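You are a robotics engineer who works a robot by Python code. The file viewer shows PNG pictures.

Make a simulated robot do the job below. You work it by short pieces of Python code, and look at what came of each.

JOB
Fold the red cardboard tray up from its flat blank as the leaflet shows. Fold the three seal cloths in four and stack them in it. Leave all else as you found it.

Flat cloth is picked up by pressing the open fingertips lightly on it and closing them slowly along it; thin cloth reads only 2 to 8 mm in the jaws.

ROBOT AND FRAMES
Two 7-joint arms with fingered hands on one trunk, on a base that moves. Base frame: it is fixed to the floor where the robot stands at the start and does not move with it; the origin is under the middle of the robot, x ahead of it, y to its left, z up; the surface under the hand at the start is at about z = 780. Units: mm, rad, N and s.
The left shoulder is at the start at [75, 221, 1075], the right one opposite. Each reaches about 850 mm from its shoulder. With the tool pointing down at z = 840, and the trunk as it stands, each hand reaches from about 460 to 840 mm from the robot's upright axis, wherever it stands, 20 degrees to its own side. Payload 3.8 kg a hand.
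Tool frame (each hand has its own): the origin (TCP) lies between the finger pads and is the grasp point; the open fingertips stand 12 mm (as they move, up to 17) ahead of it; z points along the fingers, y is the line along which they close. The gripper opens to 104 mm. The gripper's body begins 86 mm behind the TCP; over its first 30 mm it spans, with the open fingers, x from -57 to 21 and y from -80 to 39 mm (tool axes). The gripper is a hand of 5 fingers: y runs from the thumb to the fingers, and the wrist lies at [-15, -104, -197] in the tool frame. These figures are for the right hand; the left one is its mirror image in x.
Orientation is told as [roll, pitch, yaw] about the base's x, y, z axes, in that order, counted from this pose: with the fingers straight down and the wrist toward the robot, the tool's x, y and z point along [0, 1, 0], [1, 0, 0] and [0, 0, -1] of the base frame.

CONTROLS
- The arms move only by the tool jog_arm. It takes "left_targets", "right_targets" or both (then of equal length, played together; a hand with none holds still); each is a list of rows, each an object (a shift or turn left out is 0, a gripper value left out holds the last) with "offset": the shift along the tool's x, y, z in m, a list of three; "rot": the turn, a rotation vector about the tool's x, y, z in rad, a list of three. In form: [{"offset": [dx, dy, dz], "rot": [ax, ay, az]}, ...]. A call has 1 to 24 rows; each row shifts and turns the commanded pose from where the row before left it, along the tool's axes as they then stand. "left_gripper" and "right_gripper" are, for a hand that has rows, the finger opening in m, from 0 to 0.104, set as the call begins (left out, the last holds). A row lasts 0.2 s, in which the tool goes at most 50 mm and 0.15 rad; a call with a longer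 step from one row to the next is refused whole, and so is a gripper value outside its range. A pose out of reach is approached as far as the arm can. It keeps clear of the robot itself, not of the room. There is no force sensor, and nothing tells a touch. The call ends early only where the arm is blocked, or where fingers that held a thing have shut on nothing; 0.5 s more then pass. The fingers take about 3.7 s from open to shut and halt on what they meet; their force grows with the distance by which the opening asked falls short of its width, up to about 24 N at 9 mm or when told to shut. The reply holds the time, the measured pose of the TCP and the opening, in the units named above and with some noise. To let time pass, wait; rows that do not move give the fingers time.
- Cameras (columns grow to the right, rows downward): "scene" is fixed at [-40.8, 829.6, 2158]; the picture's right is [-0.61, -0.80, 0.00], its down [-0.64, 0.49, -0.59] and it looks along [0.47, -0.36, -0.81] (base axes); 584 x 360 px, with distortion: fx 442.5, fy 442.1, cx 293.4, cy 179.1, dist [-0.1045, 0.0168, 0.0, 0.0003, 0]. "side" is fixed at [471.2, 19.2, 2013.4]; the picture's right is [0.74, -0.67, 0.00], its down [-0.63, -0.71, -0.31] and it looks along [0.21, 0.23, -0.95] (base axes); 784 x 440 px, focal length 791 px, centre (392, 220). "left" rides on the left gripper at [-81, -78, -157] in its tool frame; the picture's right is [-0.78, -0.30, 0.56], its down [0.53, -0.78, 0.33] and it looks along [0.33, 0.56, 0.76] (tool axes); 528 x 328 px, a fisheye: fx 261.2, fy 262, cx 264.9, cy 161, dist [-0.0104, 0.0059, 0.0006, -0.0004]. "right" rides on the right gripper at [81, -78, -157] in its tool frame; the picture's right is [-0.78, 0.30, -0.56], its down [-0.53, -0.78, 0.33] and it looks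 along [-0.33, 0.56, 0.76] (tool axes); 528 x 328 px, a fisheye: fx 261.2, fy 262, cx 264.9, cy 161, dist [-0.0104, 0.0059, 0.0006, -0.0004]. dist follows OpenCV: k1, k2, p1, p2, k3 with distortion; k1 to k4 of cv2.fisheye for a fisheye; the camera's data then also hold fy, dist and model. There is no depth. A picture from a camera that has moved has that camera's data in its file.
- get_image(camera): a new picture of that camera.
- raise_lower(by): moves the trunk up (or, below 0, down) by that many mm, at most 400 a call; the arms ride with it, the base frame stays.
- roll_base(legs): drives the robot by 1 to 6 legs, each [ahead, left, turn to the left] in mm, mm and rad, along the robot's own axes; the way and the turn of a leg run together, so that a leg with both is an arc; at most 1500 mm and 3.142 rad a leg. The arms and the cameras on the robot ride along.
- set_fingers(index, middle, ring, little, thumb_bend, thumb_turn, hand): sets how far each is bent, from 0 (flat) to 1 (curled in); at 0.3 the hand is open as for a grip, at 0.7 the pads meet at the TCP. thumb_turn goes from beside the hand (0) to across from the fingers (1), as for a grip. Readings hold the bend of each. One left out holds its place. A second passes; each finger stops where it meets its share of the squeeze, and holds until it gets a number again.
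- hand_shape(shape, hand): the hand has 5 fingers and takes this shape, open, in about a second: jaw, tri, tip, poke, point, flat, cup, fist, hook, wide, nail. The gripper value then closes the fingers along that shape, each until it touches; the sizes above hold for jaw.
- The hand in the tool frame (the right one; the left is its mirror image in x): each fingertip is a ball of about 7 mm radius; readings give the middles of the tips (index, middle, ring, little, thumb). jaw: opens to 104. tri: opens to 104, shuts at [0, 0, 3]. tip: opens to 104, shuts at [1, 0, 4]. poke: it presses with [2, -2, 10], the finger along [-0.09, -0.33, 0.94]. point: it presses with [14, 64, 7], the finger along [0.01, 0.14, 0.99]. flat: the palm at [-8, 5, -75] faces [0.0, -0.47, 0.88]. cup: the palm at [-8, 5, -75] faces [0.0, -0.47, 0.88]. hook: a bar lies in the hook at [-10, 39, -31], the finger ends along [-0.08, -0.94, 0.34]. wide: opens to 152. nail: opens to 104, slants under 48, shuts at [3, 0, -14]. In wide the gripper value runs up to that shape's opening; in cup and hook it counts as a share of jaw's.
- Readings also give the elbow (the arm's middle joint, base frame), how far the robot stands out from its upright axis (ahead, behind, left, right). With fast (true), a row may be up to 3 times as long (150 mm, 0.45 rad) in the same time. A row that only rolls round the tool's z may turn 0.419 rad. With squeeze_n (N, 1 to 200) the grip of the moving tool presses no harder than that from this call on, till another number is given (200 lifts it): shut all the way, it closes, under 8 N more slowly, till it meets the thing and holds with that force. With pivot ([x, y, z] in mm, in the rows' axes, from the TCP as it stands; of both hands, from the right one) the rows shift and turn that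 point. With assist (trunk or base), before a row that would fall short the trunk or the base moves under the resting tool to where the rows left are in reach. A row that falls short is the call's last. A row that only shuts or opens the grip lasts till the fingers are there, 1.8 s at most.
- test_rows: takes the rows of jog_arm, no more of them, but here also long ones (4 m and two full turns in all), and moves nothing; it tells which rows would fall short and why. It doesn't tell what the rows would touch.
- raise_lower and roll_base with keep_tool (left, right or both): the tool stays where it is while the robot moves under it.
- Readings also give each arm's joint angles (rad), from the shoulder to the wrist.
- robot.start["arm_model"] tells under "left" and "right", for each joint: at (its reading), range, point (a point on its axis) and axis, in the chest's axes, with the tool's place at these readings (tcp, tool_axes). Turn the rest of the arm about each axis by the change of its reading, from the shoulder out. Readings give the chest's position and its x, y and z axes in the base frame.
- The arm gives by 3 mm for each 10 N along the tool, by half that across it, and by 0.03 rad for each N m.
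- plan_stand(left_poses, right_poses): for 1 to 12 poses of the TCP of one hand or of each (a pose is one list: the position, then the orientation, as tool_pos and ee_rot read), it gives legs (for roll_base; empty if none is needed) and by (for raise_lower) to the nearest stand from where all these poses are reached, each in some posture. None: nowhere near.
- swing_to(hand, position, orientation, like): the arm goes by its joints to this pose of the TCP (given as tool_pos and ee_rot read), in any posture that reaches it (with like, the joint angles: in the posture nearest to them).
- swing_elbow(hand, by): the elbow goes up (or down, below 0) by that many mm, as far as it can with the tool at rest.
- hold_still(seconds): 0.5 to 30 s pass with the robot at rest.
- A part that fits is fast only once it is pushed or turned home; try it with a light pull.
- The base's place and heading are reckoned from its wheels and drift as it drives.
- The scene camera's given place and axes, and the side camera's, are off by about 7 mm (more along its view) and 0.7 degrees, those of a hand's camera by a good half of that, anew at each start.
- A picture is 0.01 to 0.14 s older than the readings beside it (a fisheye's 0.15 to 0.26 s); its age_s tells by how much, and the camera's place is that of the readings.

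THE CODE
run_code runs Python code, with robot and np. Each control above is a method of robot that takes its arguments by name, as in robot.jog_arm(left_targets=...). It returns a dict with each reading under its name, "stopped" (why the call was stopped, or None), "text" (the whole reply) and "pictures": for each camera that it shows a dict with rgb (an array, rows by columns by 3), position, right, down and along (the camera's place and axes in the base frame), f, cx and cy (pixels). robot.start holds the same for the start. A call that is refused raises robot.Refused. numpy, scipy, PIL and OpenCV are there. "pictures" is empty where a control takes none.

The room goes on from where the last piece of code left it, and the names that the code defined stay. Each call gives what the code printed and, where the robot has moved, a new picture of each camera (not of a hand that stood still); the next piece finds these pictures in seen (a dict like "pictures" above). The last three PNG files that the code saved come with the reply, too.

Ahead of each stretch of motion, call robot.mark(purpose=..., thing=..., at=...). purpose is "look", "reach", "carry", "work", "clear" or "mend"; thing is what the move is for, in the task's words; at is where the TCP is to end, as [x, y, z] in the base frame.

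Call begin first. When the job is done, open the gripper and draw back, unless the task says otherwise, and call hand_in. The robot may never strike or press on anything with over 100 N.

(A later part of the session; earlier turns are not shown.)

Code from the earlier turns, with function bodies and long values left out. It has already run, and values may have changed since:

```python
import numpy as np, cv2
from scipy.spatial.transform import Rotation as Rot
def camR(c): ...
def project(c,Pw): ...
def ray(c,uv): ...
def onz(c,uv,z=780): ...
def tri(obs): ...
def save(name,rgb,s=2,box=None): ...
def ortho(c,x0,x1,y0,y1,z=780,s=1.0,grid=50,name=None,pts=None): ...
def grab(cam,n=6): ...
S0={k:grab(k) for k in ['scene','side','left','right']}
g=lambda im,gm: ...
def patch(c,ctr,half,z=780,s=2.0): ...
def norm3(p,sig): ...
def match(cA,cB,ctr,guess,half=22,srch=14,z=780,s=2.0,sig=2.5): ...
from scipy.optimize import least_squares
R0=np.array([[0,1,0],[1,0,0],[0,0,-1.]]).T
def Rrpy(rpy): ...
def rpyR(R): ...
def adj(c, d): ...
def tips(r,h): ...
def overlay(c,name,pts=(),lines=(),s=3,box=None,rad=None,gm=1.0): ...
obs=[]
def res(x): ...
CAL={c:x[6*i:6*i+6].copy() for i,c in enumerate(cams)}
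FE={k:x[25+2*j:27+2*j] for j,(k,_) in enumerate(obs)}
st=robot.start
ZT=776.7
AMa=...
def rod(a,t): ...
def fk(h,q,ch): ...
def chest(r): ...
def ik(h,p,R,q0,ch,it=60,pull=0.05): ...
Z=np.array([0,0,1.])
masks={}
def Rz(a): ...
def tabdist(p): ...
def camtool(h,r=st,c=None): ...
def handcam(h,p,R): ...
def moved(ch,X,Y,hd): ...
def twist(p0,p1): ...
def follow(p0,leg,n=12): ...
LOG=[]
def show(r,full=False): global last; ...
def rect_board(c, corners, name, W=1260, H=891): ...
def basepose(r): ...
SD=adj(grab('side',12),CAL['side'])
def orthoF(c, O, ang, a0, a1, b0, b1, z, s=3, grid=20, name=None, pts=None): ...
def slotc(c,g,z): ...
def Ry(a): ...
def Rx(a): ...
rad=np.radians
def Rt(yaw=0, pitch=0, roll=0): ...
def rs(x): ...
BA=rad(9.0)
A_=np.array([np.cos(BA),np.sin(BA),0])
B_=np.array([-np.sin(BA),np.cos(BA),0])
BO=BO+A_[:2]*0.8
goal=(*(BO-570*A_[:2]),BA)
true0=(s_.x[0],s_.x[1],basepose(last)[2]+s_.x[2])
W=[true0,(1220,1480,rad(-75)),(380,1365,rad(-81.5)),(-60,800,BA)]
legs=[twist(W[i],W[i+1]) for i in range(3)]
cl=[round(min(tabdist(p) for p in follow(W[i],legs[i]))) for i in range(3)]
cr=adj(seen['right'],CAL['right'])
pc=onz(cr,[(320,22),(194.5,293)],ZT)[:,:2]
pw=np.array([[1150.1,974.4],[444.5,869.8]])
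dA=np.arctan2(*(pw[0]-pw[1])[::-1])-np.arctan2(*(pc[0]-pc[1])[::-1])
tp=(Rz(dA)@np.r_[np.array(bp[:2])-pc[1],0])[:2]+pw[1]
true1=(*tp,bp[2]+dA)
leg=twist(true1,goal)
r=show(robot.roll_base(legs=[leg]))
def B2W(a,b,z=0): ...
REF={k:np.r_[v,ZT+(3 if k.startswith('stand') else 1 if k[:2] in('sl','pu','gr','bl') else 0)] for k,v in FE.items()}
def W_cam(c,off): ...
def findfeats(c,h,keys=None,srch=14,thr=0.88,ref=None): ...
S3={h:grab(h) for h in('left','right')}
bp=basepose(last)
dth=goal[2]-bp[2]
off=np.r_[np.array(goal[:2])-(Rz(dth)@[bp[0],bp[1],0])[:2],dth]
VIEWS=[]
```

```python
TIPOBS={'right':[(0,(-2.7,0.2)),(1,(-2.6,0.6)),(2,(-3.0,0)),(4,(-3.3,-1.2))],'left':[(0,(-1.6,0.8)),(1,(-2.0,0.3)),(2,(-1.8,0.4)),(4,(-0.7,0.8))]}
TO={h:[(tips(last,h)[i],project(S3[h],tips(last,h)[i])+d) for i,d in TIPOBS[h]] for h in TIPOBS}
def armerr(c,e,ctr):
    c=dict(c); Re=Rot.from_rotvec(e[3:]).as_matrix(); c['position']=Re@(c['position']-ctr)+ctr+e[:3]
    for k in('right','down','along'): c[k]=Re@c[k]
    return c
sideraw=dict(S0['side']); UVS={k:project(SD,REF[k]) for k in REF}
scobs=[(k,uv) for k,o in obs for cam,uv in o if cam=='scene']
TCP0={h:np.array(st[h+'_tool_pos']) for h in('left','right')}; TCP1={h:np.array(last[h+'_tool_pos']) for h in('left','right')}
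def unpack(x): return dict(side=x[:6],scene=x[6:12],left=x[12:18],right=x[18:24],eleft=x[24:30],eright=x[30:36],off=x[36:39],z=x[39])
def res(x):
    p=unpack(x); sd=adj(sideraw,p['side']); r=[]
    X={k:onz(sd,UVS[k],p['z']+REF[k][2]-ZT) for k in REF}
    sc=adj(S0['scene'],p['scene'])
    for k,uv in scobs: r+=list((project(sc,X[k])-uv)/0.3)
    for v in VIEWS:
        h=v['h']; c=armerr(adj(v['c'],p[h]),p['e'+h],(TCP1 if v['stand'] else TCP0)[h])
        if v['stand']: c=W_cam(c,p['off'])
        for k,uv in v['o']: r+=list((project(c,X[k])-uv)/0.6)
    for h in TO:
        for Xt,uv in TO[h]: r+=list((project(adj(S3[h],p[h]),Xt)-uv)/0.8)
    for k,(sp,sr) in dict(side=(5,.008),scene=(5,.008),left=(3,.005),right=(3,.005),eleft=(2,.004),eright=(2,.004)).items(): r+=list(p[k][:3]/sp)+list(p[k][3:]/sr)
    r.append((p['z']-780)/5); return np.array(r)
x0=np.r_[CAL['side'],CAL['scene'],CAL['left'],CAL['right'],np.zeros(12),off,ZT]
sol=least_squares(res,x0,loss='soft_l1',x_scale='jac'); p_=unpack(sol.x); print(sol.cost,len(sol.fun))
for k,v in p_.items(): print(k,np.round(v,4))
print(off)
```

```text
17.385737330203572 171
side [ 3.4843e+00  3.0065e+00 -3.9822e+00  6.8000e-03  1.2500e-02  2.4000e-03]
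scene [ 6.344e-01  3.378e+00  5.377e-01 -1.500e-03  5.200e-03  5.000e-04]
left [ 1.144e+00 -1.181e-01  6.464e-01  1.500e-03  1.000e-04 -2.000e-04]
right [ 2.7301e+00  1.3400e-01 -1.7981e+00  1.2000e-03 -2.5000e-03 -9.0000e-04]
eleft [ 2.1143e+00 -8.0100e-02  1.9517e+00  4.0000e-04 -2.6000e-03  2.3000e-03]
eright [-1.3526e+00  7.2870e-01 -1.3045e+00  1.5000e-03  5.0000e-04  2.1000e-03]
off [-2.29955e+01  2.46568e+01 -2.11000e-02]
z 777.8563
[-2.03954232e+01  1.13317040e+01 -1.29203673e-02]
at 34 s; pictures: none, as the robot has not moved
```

```python
CAL={k:p_[k].copy() for k in('side','scene','left','right')}
_sd=adj(sideraw,CAL['side']); _o=onz(_sd,project(SD,B2W(0,0,2)),p_['z']+2); _b=onz(_sd,project(SD,B2W(0,200,2)),p_['z']+2)-onz(_sd,project(SD,B2W(0,-200,2)),p_['z']+2)
WB_ang=np.arctan2(-_b[0],_b[1]); WB_o=np.r_[_o[:2],p_['z']]; print(WB_o,np.degrees(WB_ang),np.linalg.norm(_b))
# told frame -> blank frame B: pB = TB_R p + TB_t
TB_R=Rz(p_['off'][2]-WB_ang); TB_t=Rz(-WB_ang)@(np.r_[p_['off'][:2],0]-WB_o)
EH={h:TB_R@p_['e'+h][:3] for h in('left','right')}
lib4=r'''
from scipy.spatial.transform import Slerp
def xf(c,R,t):
    c=dict(c); c['position']=R@np.asarray(c['position'],float)+t
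    for k in('right','down','along'): c[k]=R@np.asarray(c[k],float)
    return c
def camB(name,c):
    c=adj(c,CAL[name])
    if name in('side','scene'): return xf(c,Rz(-WB_ang),-Rz(-WB_ang)@WB_o)
    return xf(c,TB_R,TB_t+EH[name])
def cam(name,n=4): return camB(name,grab(name,n))
def poseB(h,r=None):
    r=r or last; return TB_R@np.array(r[h+'_tool_pos'])+TB_t+EH[h],TB_R@Rrpy(r[h+'_ee_rot'])
def tipsB(h,r=None):
    r=r or last; p,R=poseB(h,r); return p+np.array(r[h+'_fingertips'])@R.T
def told(h,p): return [round(float(v),1) for v in TB_R.T@(np.asarray(p,float)-TB_t-EH[h])]
def ypr(R): return np.degrees(Rot.from_matrix(R@R0.T).as_euler('ZYX'))
CMD={}
def sync(*hs):
    for h in hs or('left','right'): CMD[h]=poseB(h)
def plan(h,wps,start=None,rmax=0.13):
    # wps: (position, rotation or None, mm per row[, corner radius]); gives dense timed samples
    p,R=start or CMD[h]; P=[np.array(p,float)]; Rs=[R]; Vs=[]; Cr=[0]
    for w in wps:
        P.append(np.array(w[0],float)); Rs.append(Rs[-1] if w[1] is None else w[1]); Vs.append(w[2]); Cr.append(w[3] if len(w)>3 else 0)
    T=[0]
    for i in range(len(P)-1):
        T.append(T[-1]+max(np.linalg.norm(P[i+1]-P[i])/Vs[i],Rot.from_matrix(Rs[i].T@Rs[i+1]).magnitude()/rmax,1e-3))
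    T=np.array(T); P=np.array(P); sl=Slerp(T,Rot.from_matrix(np.array(Rs)))
    def lin(t): return np.array([np.interp(t,T,P[:,k]) for k in range(3)])
    blends=[]
    for i in range(1,len(P)-1):
        if Cr[i]>0:
            l0=np.linalg.norm(P[i]-P[i-1])+1e-9; l1=np.linalg.norm(P[i+1]-P[i])+1e-9
            blends.append((T[i]-(T[i]-T[i-1])*min(.5,Cr[i]/l0),T[i]+(T[i+1]-T[i])*min(.5,Cr[i]/l1),i))
    def f(t):
        t=min(max(t,0),T[-1]); q=lin(t)
        for t0,t1,i in blends:
            if t0<t<t1:
                w=(T[i]-t0)/(t1-t0); u=(t-t0)/(t1-t0); s=u if abs(w-.5)<1e-3 else (-w+np.sqrt(w*w+(1-2*w)*u))/(1-2*w)
                q=(1-s)**2*lin(t0)+2*s*(1-s)*P[i]+s*s*lin(t1)
        return q,sl([t]).as_matrix()[0]
    return f,T[-1]
def torows(h,poses):
    p,R=CMD[h]; rows=[]
    for q,S in poses:
        rows.append(dict(offset=(R.T@(q-p)/1000).tolist(),rot=Rot.from_matrix(R.T@S).as_rotvec().tolist())); p,R=q,S
    return rows
def build(left=None,right=None,n=None,pad=0):
    pl={h:plan(h,w) for h,w in(('left',left),('right',right)) if w}
    N=n or int(np.ceil(max(T for _,T in pl.values())-1e-6)); N=max(N,1)
    return {h:[f(T*(i+1)/N) for i in range(N)]+[f(T)]*pad for h,(f,T) in pl.items()}
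def test(left=None,right=None,n=None):
    ps=build(left,right,n); r=robot.test_rows(**{h+'_targets':torows(h,p)[:24] for h,p in ps.items()}); print(len(list(ps.values())[0]),'rows:',r['text'][:600]); return r
def state(hs=('left','right')):
    for h in hs:
        p,R=poseB(h); e=p-CMD[h][0]; er=np.degrees(Rot.from_matrix(R@CMD[h][1].T).as_rotvec())
        print(h,'p',np.round(p,1),'ypr',np.round(ypr(R),1),'err',np.round(e,1),np.round(er,1),'w',last[h+'_gripper_width'],'q',np.round(last[h+'_joint angles'],2))
        print('   tips',np.round(tipsB(h),1).tolist())
def keep(r):
    global last
    last=r; LOG.append({k:v for k,v in r.items() if k not in('pictures','text')}); return r
def extra(r):
    return [l for l in r['text'].split('\n') if not l.startswith(('clock','left_','right_','trunk travel','robot x','stands out','chest '))]
def play(ps,lg=None,rg=None,quiet=False,**kw):
    N=len(list(ps.values())[0]); k=int(np.ceil(N/24)); m=int(np.ceil(N/k))
    for i in range(0,N,m):
        a={h+'_targets':torows(h,p[i:i+m]) for h,p in ps.items()}
        if lg is not None and i==0: a['left_gripper']=lg/1000
        if rg is not None and i==0: a['right_gripper']=rg/1000
        r=keep(robot.jog_arm(**a,**kw))
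        for h,p in ps.items(): CMD[h]=p[i:i+m][-1]
        if r['stopped'] or extra(r): print('STOPPED' if r['stopped'] else 'note',r['stopped'],extra(r))
        if r['stopped']: break
    if not quiet: state(tuple(ps))
    return r
def go(left=None,right=None,lg=None,rg=None,n=None,pad=0,quiet=False,**kw): return play(build(left,right,n,pad),lg,rg,quiet,**kw)
def mark(purpose,thing,h,p): robot.mark(purpose=purpose,thing=thing,at=told(h,p))
def chestB(): c=chest(last); return (TB_R@c[0]+TB_t,TB_R@c[1])
def ik2(h,p,R,q0,ch):
    m=AMa[h]; lo,hi=m['rng'][:,0]+0.01,m['rng'][:,1]-0.01; mid=(lo+hi)/2; hw=(hi-lo)/2; q0=np.clip(q0,lo+1e-3,hi-1e-3)
    def f(q):
        P_,R_,_,_=fk(h,q,ch); return np.r_[(P_-p),Rot.from_matrix(R@R_.T).as_rotvec()*300,(q-q0)*0.5,((q-mid)/hw)**5*3]
    s=least_squares(f,q0,bounds=(lo,hi),max_nfev=40); q=s.x
    return q,np.linalg.norm(s.fun[:6]),np.minimum(q-lo,hi-q).min(),fk(h,q,ch)[2]
'''
open('lib4.py','w').write(lib4); exec(lib4)
sync(); state(); print('base in B',TB_R@np.r_[basepose(last)[:2],0]+TB_t)
test(left=[((-15,120,110),Rt(-70),45,60),((-15,45,40),Rt(-78),25)],right=[((140,-55,45),Rt(10,8),30)])
```

```text
[672.03130951 303.21416444 777.85633905] 9.020909853984989 400.1677221549552
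left p [-150.   465.   209.6] ypr [-0.9  0.3  0. ] err [0. 0. 0.] [0. 0. 0.] w 103.7 q [ 0.01  1.08  0.9   2.12  1.3  -1.71  0.15]
   tips [[-92.2, 458.1, 207.0], [-91.3, 474.9, 204.8], [-89.6, 491.4, 209.1], [-92.2, 507.6, 228.3], [-208.6, 465.5, 208.3]]
right p [ 28.7  27.7 119.9] ypr [-0.9  0.2 -0.2] err [0. 0. 0.] [0. 0. 0.] w 103.7 q [ 1.09 -0.04 -0.64  1.61  0.1  -1.81  0.65]
   tips [[86.2, 32.5, 116.6], [87.3, 16.1, 116.3], [87.1, -1.7, 119.9], [84.8, -16.0, 138.8], [-30.6, 28.5, 118.4]]
base in B [-567.81597779   14.72318907 -777.85633905]
14 rows: every row is in reach
left fingertips at the last pose, as now bent (base frame): [[680.0, 279.0, 813.0], [696.0, 285.0, 812.0], [713.0, 290.0, 816.0], [725.0, 299.0, 835.0], [642.0, 390.0, 814.0]]
right fingertips at the last pose, as now bent (base frame): [[889.0, 289.0, 814.0], [896.0, 273.0, 812.0], [902.0, 257.0, 816.0], [908.0, 243.0, 835.0], [783.0, 243.0, 831.0]]
at 34 s; pictures: scene, side
```

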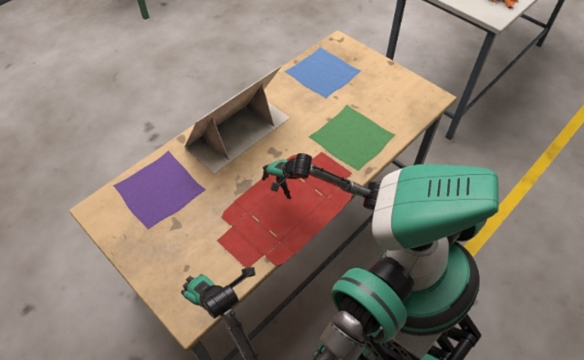

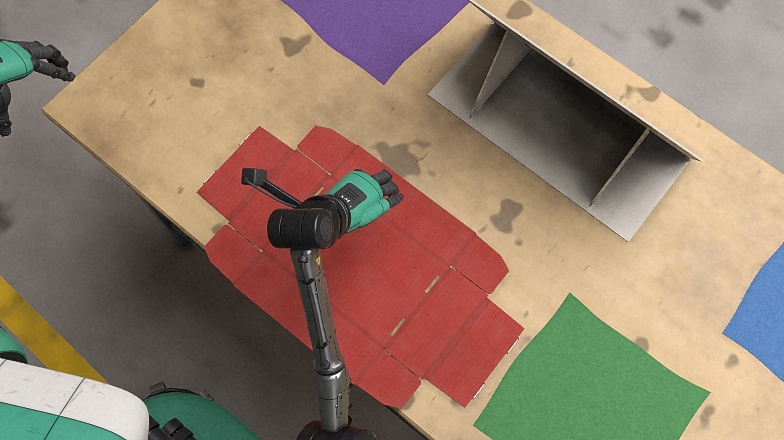

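```python
mark('reach','the far long wall of the red tray','right',(140,-55,45))
r=keep(robot.hand_shape(shape='nail',hand='right')); print(r['right_fingertips'],r['right_bend'])
r=go(left=[((-15,120,110),Rt(-70),45,60),((-15,50,35),Rt(-78),25)],right=[((140,-55,45),Rt(10,8),30)],lg=50,rg=42)
print(r['right_fingertips'],r['right_bend'],r['left_fingertips'],r['left_bend'])
cR=cam('right'); overlay(cR,'a.png',tipsB('right'),rad=6,s=6,box=(170,90,370,300),gm=0.6);
```

```text
[[-0.7, 58.4, 1.5], [-9.0, -4.6, -40.9], [-25.5, -6.9, -50.3], [-37.5, -8.9, -55.0], [-0.2, -59.3, 1.7]] [0.31, 0.9, 0.92, 0.92, 0.3, 0.97]
note None ["left joints allow a turn about the tool's z of: [0.175, -0.175]", "right joints allow a turn about the tool's z of: [0.873, -0.698]"]
left p [-15.   50.9  35.7] ypr [-77.8   0.1  -0.2] err [-0.   0.9  0.7] [0.1 0.2 0.2] w 50.0 q [-1.03  2.57  0.96  1.59  2.34 -0.61 -0.8 ]
   tips [[-13.7, 19.0, 30.6], [2.2, 22.3, 31.2], [18.3, 24.3, 35.7], [34.5, 26.1, 47.2], [-21.7, 82.8, 33.0]]
right p [139.3 -55.1  45.6] ypr [10.1  8.1 -0.1] err [-0.7 -0.1  0.6] [-0.1  0.1  0.1] w 42.8 q [ 1.31  0.1  -0.66  0.98  0.5  -1.39  0.3 ]
   tips [[167.4, -49.5, 55.5], [144.3, -64.1, 92.7], [144.0, -79.2, 101.2], [145.0, -92.2, 107.5], [113.0, -58.6, 64.5]]
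[[0.6, 27.0, -13.8], [-9.8, -3.3, -47.0], [-24.7, -7.4, -55.0], [-37.7, -9.5, -61.1], [1.1, -28.9, -15.0]] [0.64, 0.93, 0.95, 0.96, 0.41, 1.0] [[-5.4, 31.4, 5.0], [10.8, 31.6, 4.4], [27.0, 33.0, -0.2], [43.1, 34.6, -11.7], [0.2, -32.6, 2.8]] [0.51, 0.51, 0.51, 0.51, 0.51, 1.0]
at 38 s; pictures: scene, right, left, side, a.png
```

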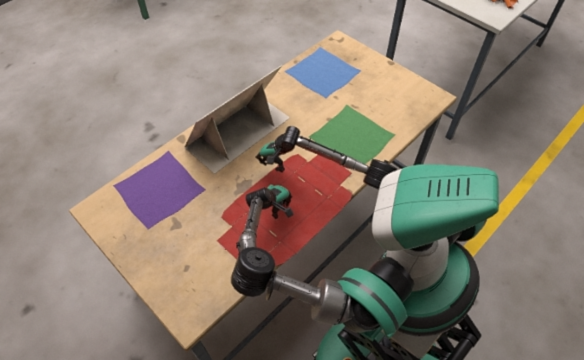

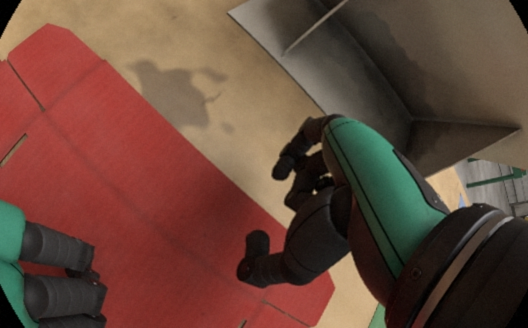

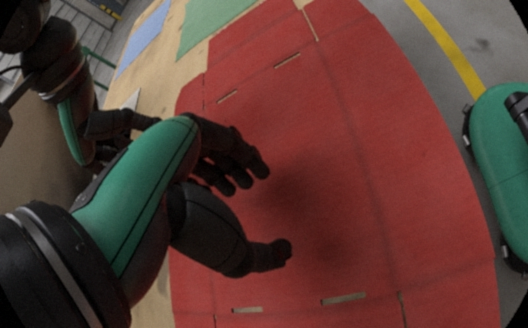

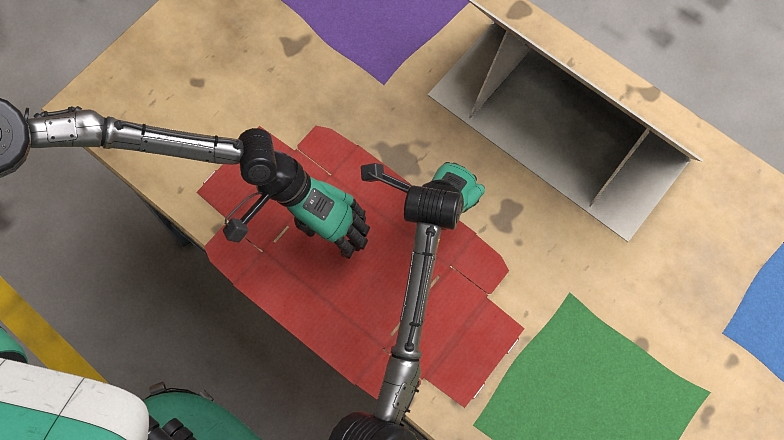

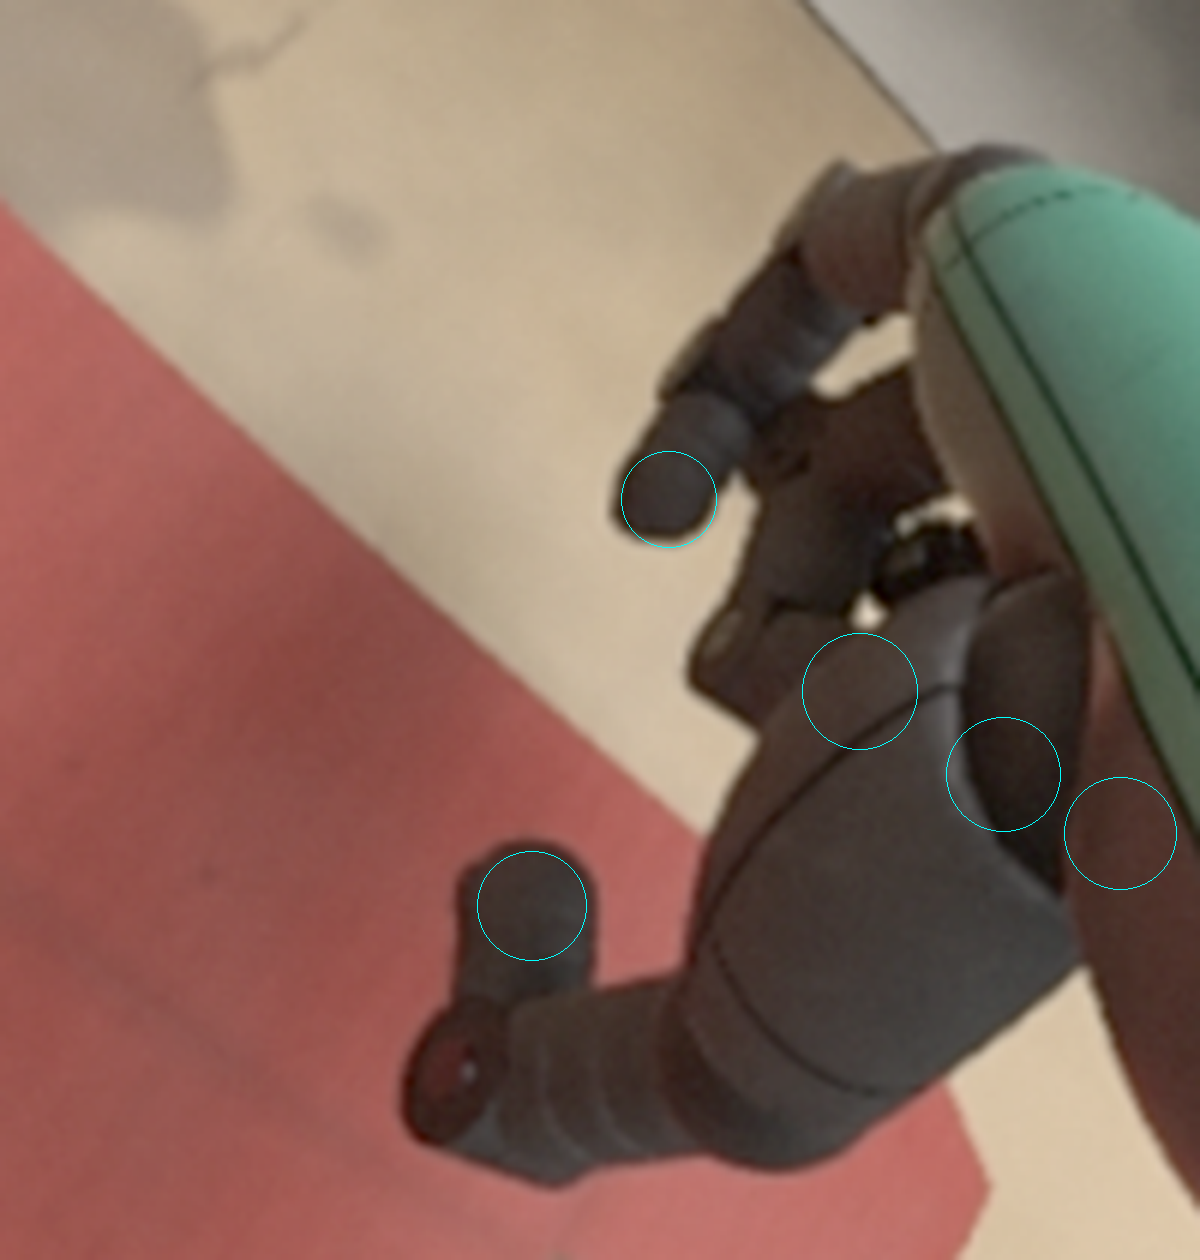

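```python
def toolplane(h,c,uv,x):
    p,R=poseB(h); o=R.T@(c['position']-p); v=ray(c,uv)[0]@R; return o+v*(x-o[0])/v[0]
px=lambda u,v:(170+u/6-0.4,90+v/6-0.4)
for nm,uv,x in [('th tip',(528,905),1),('th IP near disc',(455,1072),8),('th IP far disc',(555,1130),-6),('ix tip',(665,495),0.6),('ix DIP disc',(690,362),8),('ix PIP disc',(808,205),12)]:
    print(nm,np.round(toolplane('right',cR,px(*uv),x),1))
SDB=xf(SD,np.eye(3),np.zeros(3)); SDB=camB('side',dict(S0['side'],rgb=SD['rgb']))
REFB={k:onz(SDB,UVS[k],REF[k][2]-ZT) for k in REF}; REF_W=REF; REF=REFB
def pnp(h,c,keys=None,ref=None,thr=0.86,srch=9):
    o=findfeats(c,h,keys,srch=srch,thr=thr,ref=ref or SDB); p=poseB(h)[0]
    f=lambda e:np.r_[np.concatenate([(project(armerr(c,e,p),REF[k])-uv)/0.6 for k,uv in o]),e[:3]/4,e[3:]/0.006]
    s=least_squares(f,np.zeros(6),loss='soft_l1',x_scale=[1,1,1,.003,.003,.003]); print(h,[k for k,_ in o],'shift',np.round(s.x[:3],1),'turn',np.round(np.degrees(s.x[3:]),2),'cost',round(s.cost,1)); return s.x
cL=cam('left'); eR=pnp('right',cR); eL=pnp('left',cL)
print(np.round(fk('left',last['left_joint angles'],chestB())[2],0))
```

```text
th tip [  1.  -28.6 -13.8]
th IP near disc [  8.  -51.2 -24. ]
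th IP far disc [ -6.  -52.2 -22.3]
ix tip [  0.6  28.2 -12.5]
ix DIP disc [  8.   40.7 -21.4]
ix PIP disc [ 12.   51.1 -44.9]
right ['st3', 'standNL', 'eLf'] shift [-0.1 -2.6 -1. ] turn [ 0.06  0.04 -0.21] cost 0.6
left ['slotLN', 'slotRF', 'grFL', 'ERf', 'kRf', 'kRn', 'eRf'] shift [ 6.1 -3.2 -0.2] turn [ 0.13 -0.11 -0.35] cost 5.6
[[-490.  168.  298.]
 [-489.  237.  298.]
 [-418.  284.  320.]
 [-236.  373.  360.]
 [-152.  314.  324.]
 [ -24.  156.  231.]
 [ -17.  124.  187.]]
at 38 s; pictures: none, as the robot has not moved
```

```python
pL,RL=CMD['left']; pR,RR=CMD['right']
mark('reach','the far long wall of the red tray','right',pR+[3,2,-48])
r=go(left=[(pL+[-4,0,-18],None,9),(pL+[-4,0,-25],None,3)],right=[(pR+[3,2,-38],None,16),(pR+[3,2,-48],None,4)])
print(r['right_fingertips'],r['right_bend'],r['left_fingertips'],r['left_bend'])
cR=cam('right'); eR=pnp('right',cR)
overlay(cR,'a.png',tipsB('right'),[[(157.5,-125,2.5),(157.5,125,2.5)]],rad=6,s=8,box=(210,110,350,280),gm=0.6);
```

```text
note None ["left joints allow a turn about the tool's z of: [0.0, -0.175]", "right joints allow a turn about the tool's z of: [0.873, -0.698]"]
left p [-19.   49.7  13.9] ypr [-77.8  -0.3  -0.1] err [ 0.  -0.3  3.9] [-0.3  0.1  0.2] w 49.6 q [-1.1   2.56  0.98  1.59  2.29 -0.58 -0.79]
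   tips [[-18.5, 17.7, 10.4], [-1.8, 21.1, 9.6], [14.4, 23.2, 14.2], [30.5, 25.1, 25.7], [-25.6, 81.6, 10.9]]
right p [142.9 -52.4  -1.3] ypr [10.1  7.9 -0.1] err [-0.1  0.6  1.7] [-0.1 -0.1  0.1] w 42.8 q [ 1.27  0.08 -0.68  0.9   0.48 -1.28  0.29]
   tips [[171.0, -46.8, 8.7], [147.8, -61.4, 45.8], [147.4, -76.6, 54.3], [148.5, -89.6, 60.6], [116.6, -55.9, 17.6]]
[[0.6, 27.0, -13.8], [-9.8, -3.3, -47.0], [-24.7, -7.4, -55.0], [-37.7, -9.5, -61.1], [1.1, -28.9, -15.0]] [0.64, 0.93, 0.95, 0.96, 0.41, 1.0] [[-6.3, 31.4, 3.7], [10.8, 31.6, 4.4], [27.0, 33.0, -0.2], [43.1, 34.6, -11.7], [0.2, -32.6, 2.8]] [0.51, 0.51, 0.51, 0.51, 0.51, 1.0]
right ['st3'] shift [ 0.2 -2.1 -0.4] turn [-0.01  0.   -0.01] cost 0.1
at 40 s; pictures: scene, right, left, side, a.png
```

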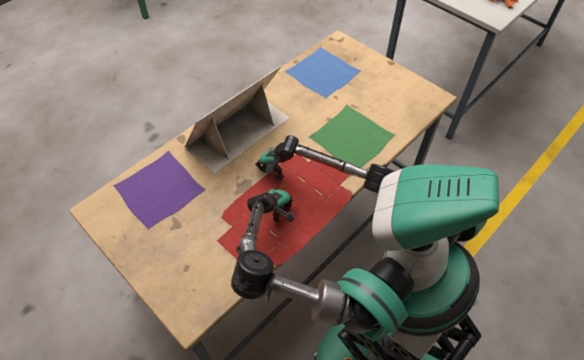

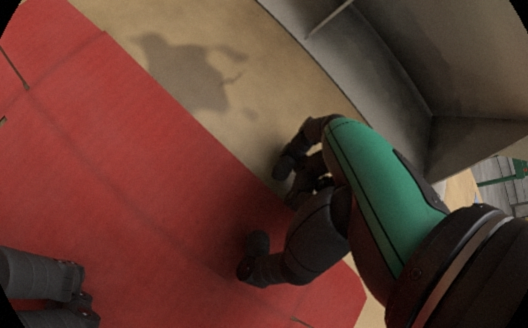

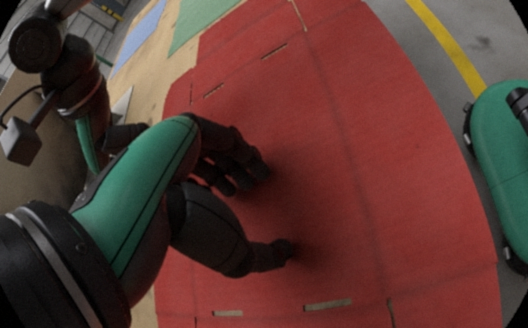

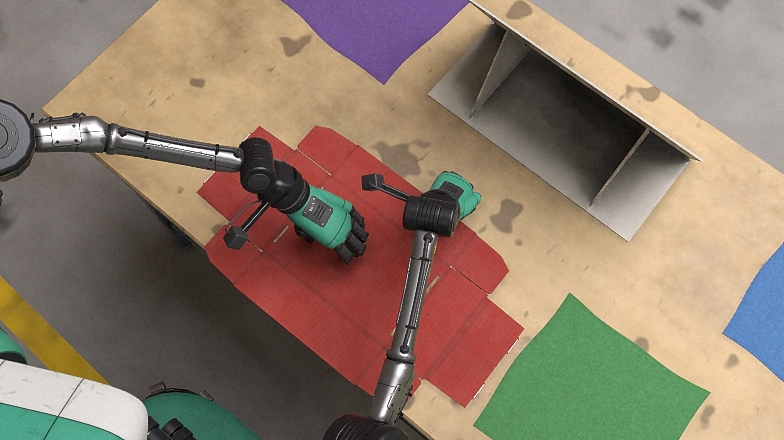

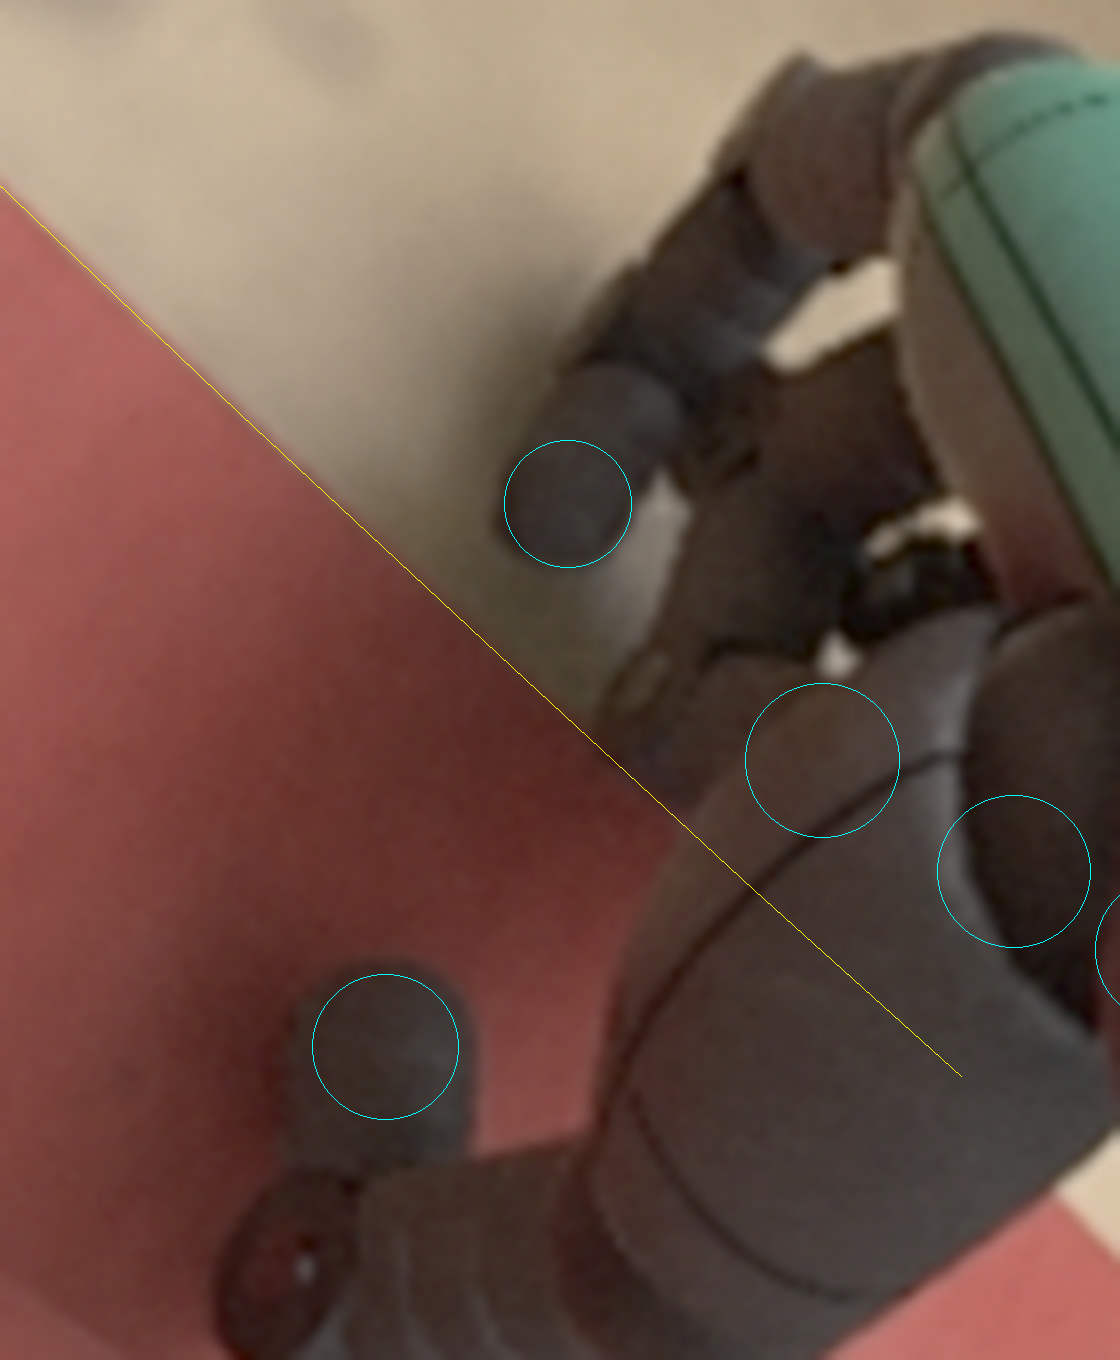

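```python
rr=LOG[[i for i,l in enumerate(LOG) if l['left_gripper_width']>100][-1]]
for h,box,ptsx in [('left',(180,110),[('tip',(918,1392),0),('nailA',(872,1495),5),('nailB',(980,1472),-5),('IPnear',(833,1283),-8),('IPfar',(690,1400),7)]),('right',(210,110),[('tip',(178,1388),0),('nailA',(212,1480),-5),('nailB',(106,1462),5),('IPnear',(232,1278),8),('IPfar',(385,1385),-7)])]:
    c=adj(S3[h],CAL[h]); p=np.array(rr[h+'_tool_pos']); R=Rrpy(rr[h+'_ee_rot'])
    for nm,uv,x in ptsx:
        o=R.T@(c['position']-p); v=ray(c,(box[0]+uv[0]/8-.44,box[1]+uv[1]/8-.44))[0]@R; print(h,nm,np.round(o+v*(x-o[0])/v[0],1))
for i in range(3):
    r=robot.get_image(camera='right'); print(list(r.keys())[:6])
```

```text
left tip [  0.  -58.1   4.7]
left nailA [  5.  -65.4   0.3]
left nailB [ -5.  -66.8   0.3]
left IPnear [ -8.  -50.7 -18.1]
left IPfar [  7.  -54.8 -18.3]
right tip [  0.  -59.3   0.5]
right nailA [ -5.  -65.7  -1.3]
right nailB [  5.  -67.7  -2.1]
right IPnear [  8.  -51.9 -17.8]
right IPfar [ -7.  -55.1 -19. ]
['stopped', 'text', 'taken', 'pictures']
['stopped', 'text', 'taken', 'pictures']
['stopped', 'text', 'taken', 'pictures']
at 40 s; pictures: none, as the robot has not moved
```

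```python
pR,RR=CMD['right']
mark('work','the far long wall of the red tray','right',pR+[-13,0,-0.5])
r=go(right=[(pR+[-7,0,-0.5],None,3.5),(pR+[-13,0,-0.5],None,2)])
print(r['right_fingertips'],r['right_bend'])
cR=cam('right')
overlay(cR,'a.png',tipsB('right')[[0,4]],[[(157.5,-125,2.5),(157.5,125,2.5)]],rad=6,s=8,box=(190,90,350,260),gm=0.5);
```

```text
note None ["right joints allow a turn about the tool's z of: [1.047, -0.873]"]
right p [131.1 -52.4  -0.7] ypr [10.   7.7 -0.1] err [1.1 0.6 2.8] [-0.1 -0.3  0. ] w 44.5 q [ 1.22  0.11 -0.68  1.01  0.47 -1.32  0.32]
   tips [[161.8, -46.2, 9.1], [135.8, -61.4, 46.4], [135.5, -76.6, 54.9], [136.5, -89.6, 61.2], [104.7, -55.9, 18.1]]
[[0.8, 29.7, -13.9], [-9.8, -3.3, -47.0], [-24.7, -7.4, -55.0], [-37.7, -9.5, -61.1], [1.1, -28.9, -15.0]] [0.61, 0.93, 0.95, 0.96, 0.41, 1.0]
at 42 s; pictures: scene, right, side, a.png
```

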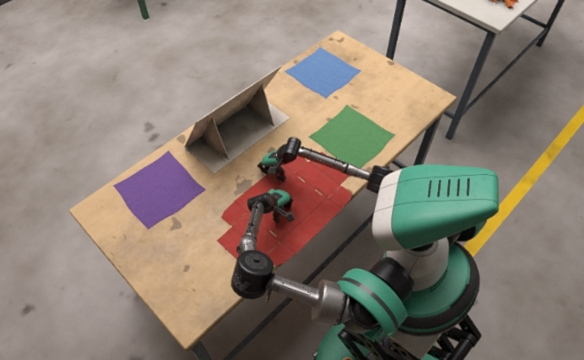

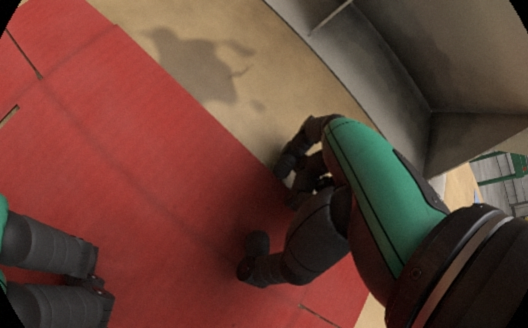

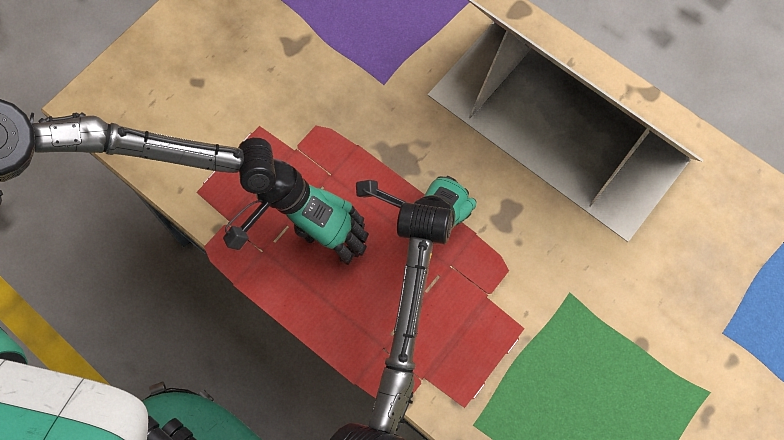

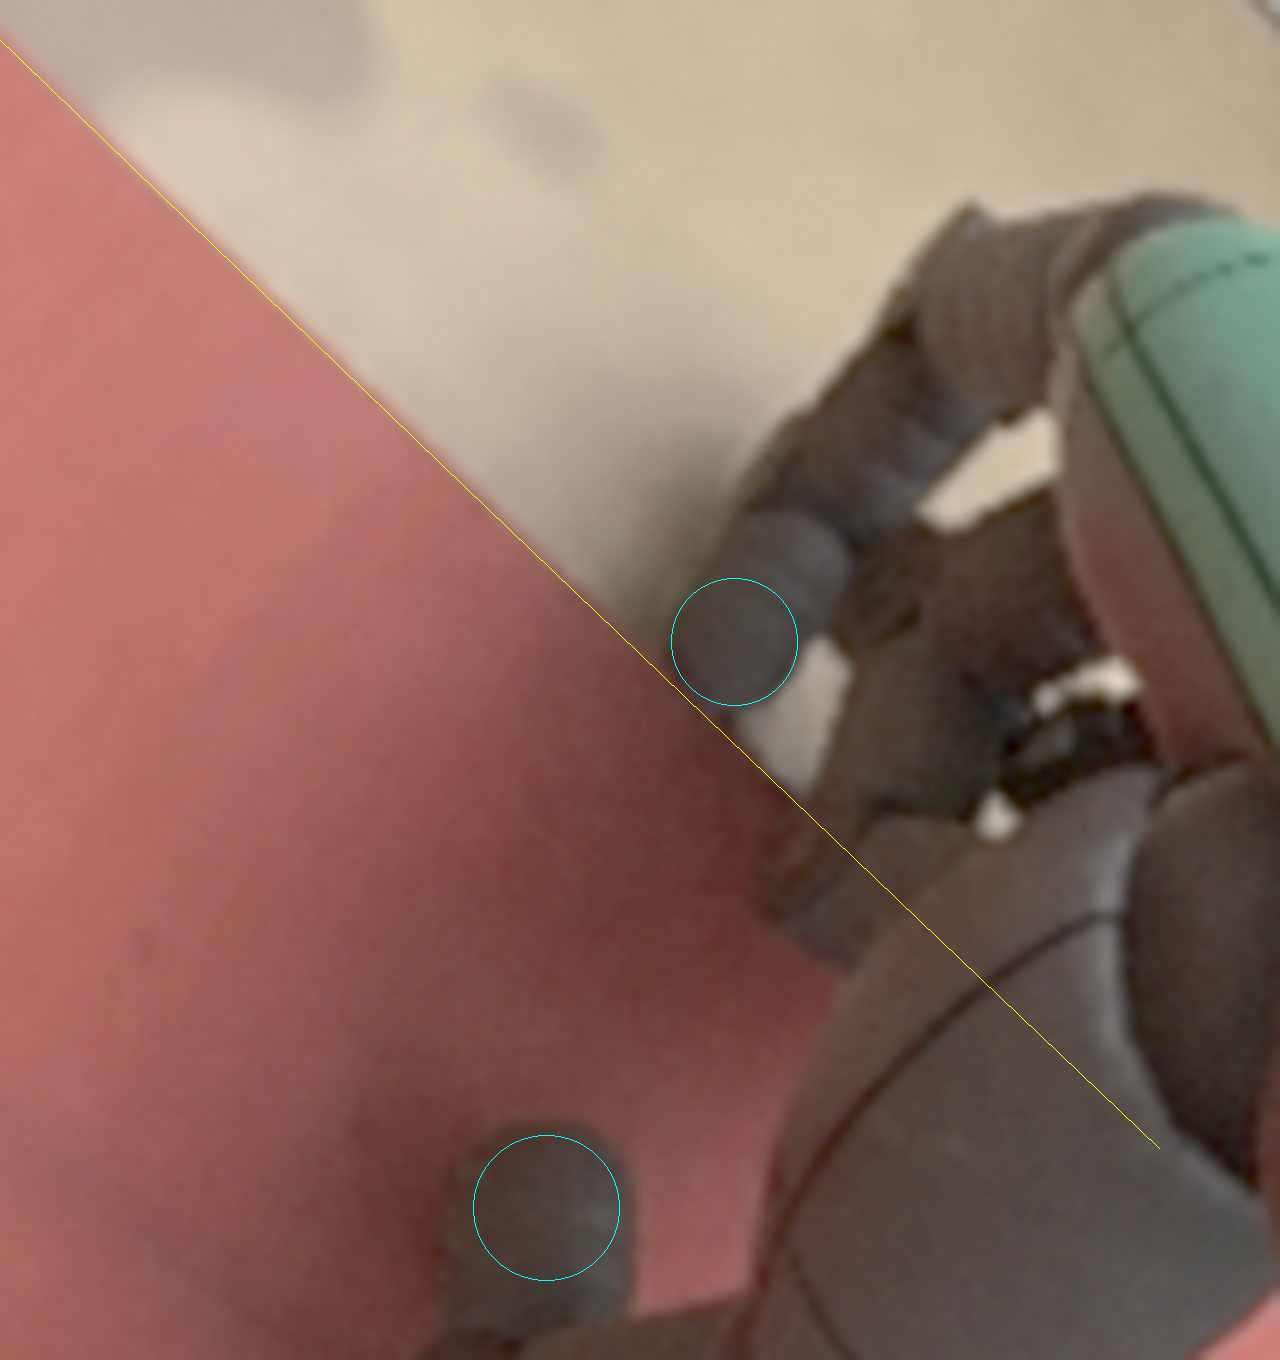

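```python
pR,RR=CMD['right']; pR0=pR.copy()
arc=lambda th:pR0+[73*(np.cos(rad(th))-1),0,73*np.sin(rad(th))+2*min(1,th/5)]
mark('work','the far long wall of the red tray','right',arc(20))
r=go(right=[(arc(t),None,4 if t<=10 else 6) for t in (5,10,15,20)])
print(r['right_fingertips'],r['right_bend'])
cR=cam('right'); th=rad(20)
overlay(cR,'a.png',tipsB('right')[[0,4]],[[(157.5,-125,2.5),(157.5,125,2.5)],[(84.5+73*np.cos(th),b,2+73*np.sin(th)) for b in(-125,125)]],rad=6,s=4,box=(0,0,360,300),gm=0.6);
```

```text
note None ["right joints allow a turn about the tool's z of: [1.047, -0.873]"]
right p [125.2 -52.8  23.3] ypr [10.   8.1 -0.1] err [-0.4  0.2 -0.1] [-0.1  0.1  0. ] w 42.8 q [ 1.24  0.12 -0.66  1.07  0.48 -1.39  0.33]
   tips [[153.9, -45.6, 32.5], [130.1, -61.7, 70.4], [129.8, -76.9, 78.9], [130.9, -89.9, 85.2], [98.9, -56.2, 42.2]]
[[2.0, 28.0, -13.2], [-9.8, -3.3, -47.0], [-24.7, -7.4, -55.0], [-37.7, -9.5, -61.1], [1.1, -28.9, -15.0]] [0.64, 0.93, 0.95, 0.96, 0.41, 1.0]
at 43 s; pictures: scene, right, side, a.png
```

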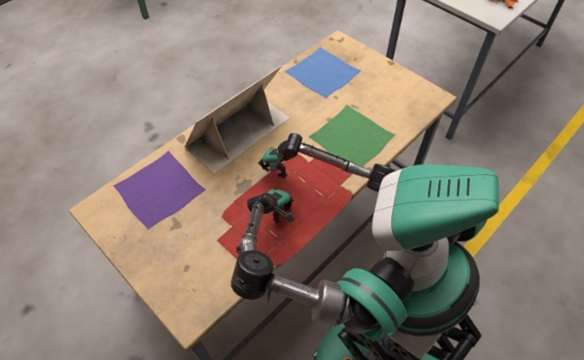

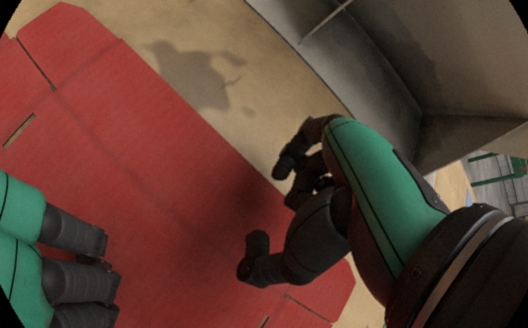

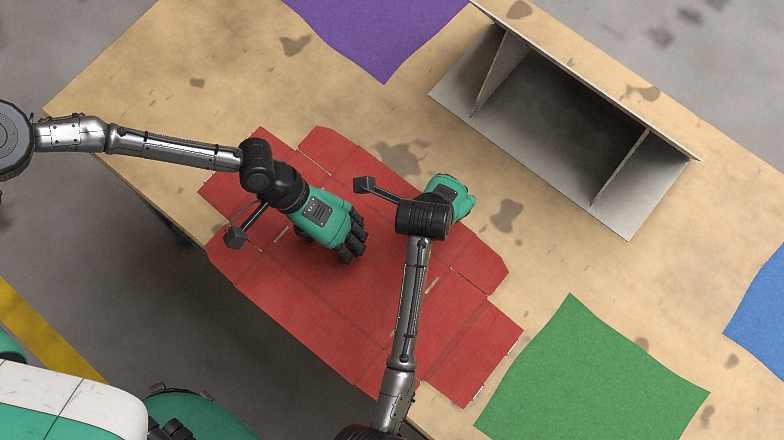

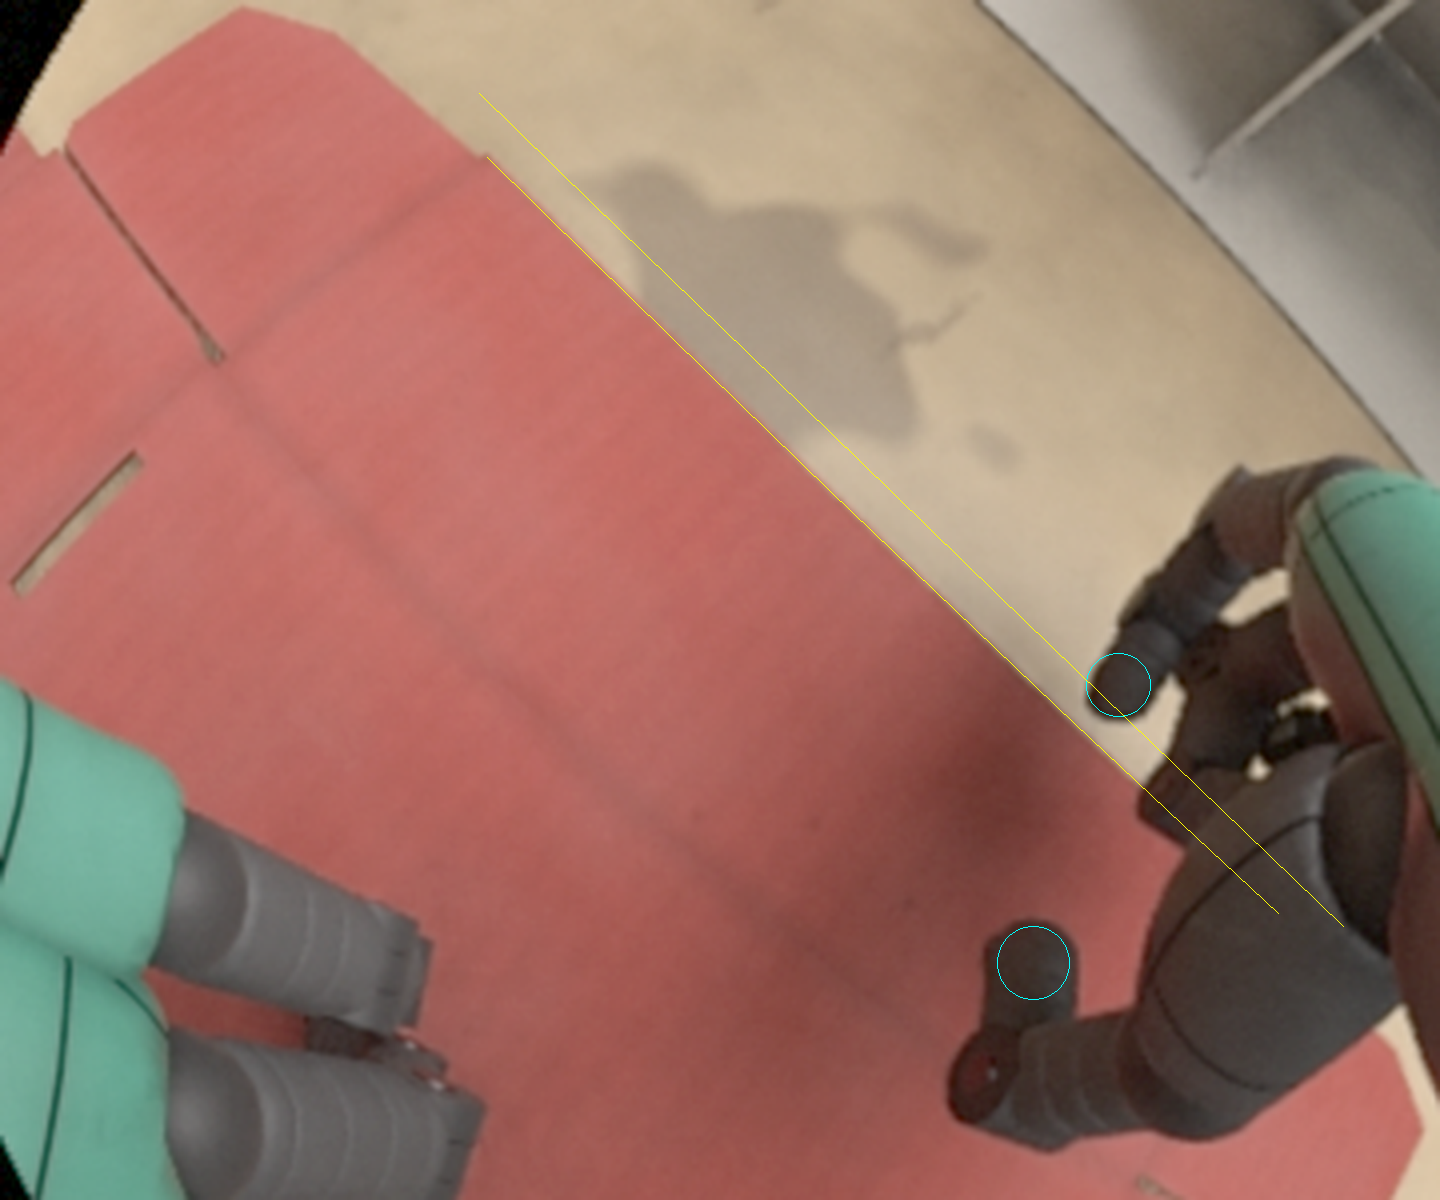

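```python
cR=cam('right',16); cL=cam('left',16); cS=cam('side',8)
def enh(c,box,s,name,lo=0,hi=140,pts=(),rad_=None):
    d=dict(c); d['rgb']=(np.clip((c['rgb'].astype(float)-lo)/(hi-lo),0,1)*255).astype(np.uint8); overlay(d,name,pts,s=s,box=box,gm=0.8,rad=rad_)
enh(cR,(60,220,150,328),12,'a.png',10,130,tipsB('left'),7)
enh(cL,(50,70,170,190),11,'b.png',5,90,tipsB('right')[[0,4]],7)
enh(cL,(200,140,310,290),9,'c.png',5,90,tipsB('left'),7)
state()
```

```text
left p [-19.6  50.2  13.7] ypr [-77.8  -0.3  -0.2] err [-0.6  0.2  3.7] [-0.3  0.2  0.2] w 50.3 q [-1.09  2.56  0.98  1.6   2.29 -0.58 -0.79]
   tips [[-19.0, 16.9, 10.9], [-2.4, 21.5, 9.4], [13.7, 23.6, 14.0], [29.9, 25.5, 25.4], [-26.3, 82.1, 10.7]]
right p [125.2 -52.8  23.3] ypr [10.   8.1 -0.1] err [-0.4  0.2 -0.1] [-0.1  0.1  0. ] w 42.8 q [ 1.24  0.12 -0.66  1.07  0.48 -1.39  0.33]
   tips [[153.9, -45.6, 32.5], [130.1, -61.7, 70.4], [129.8, -76.9, 78.9], [130.9, -89.9, 85.2], [98.9, -56.2, 42.2]]
at 43 s; pictures: a.png, b.png, c.png
```

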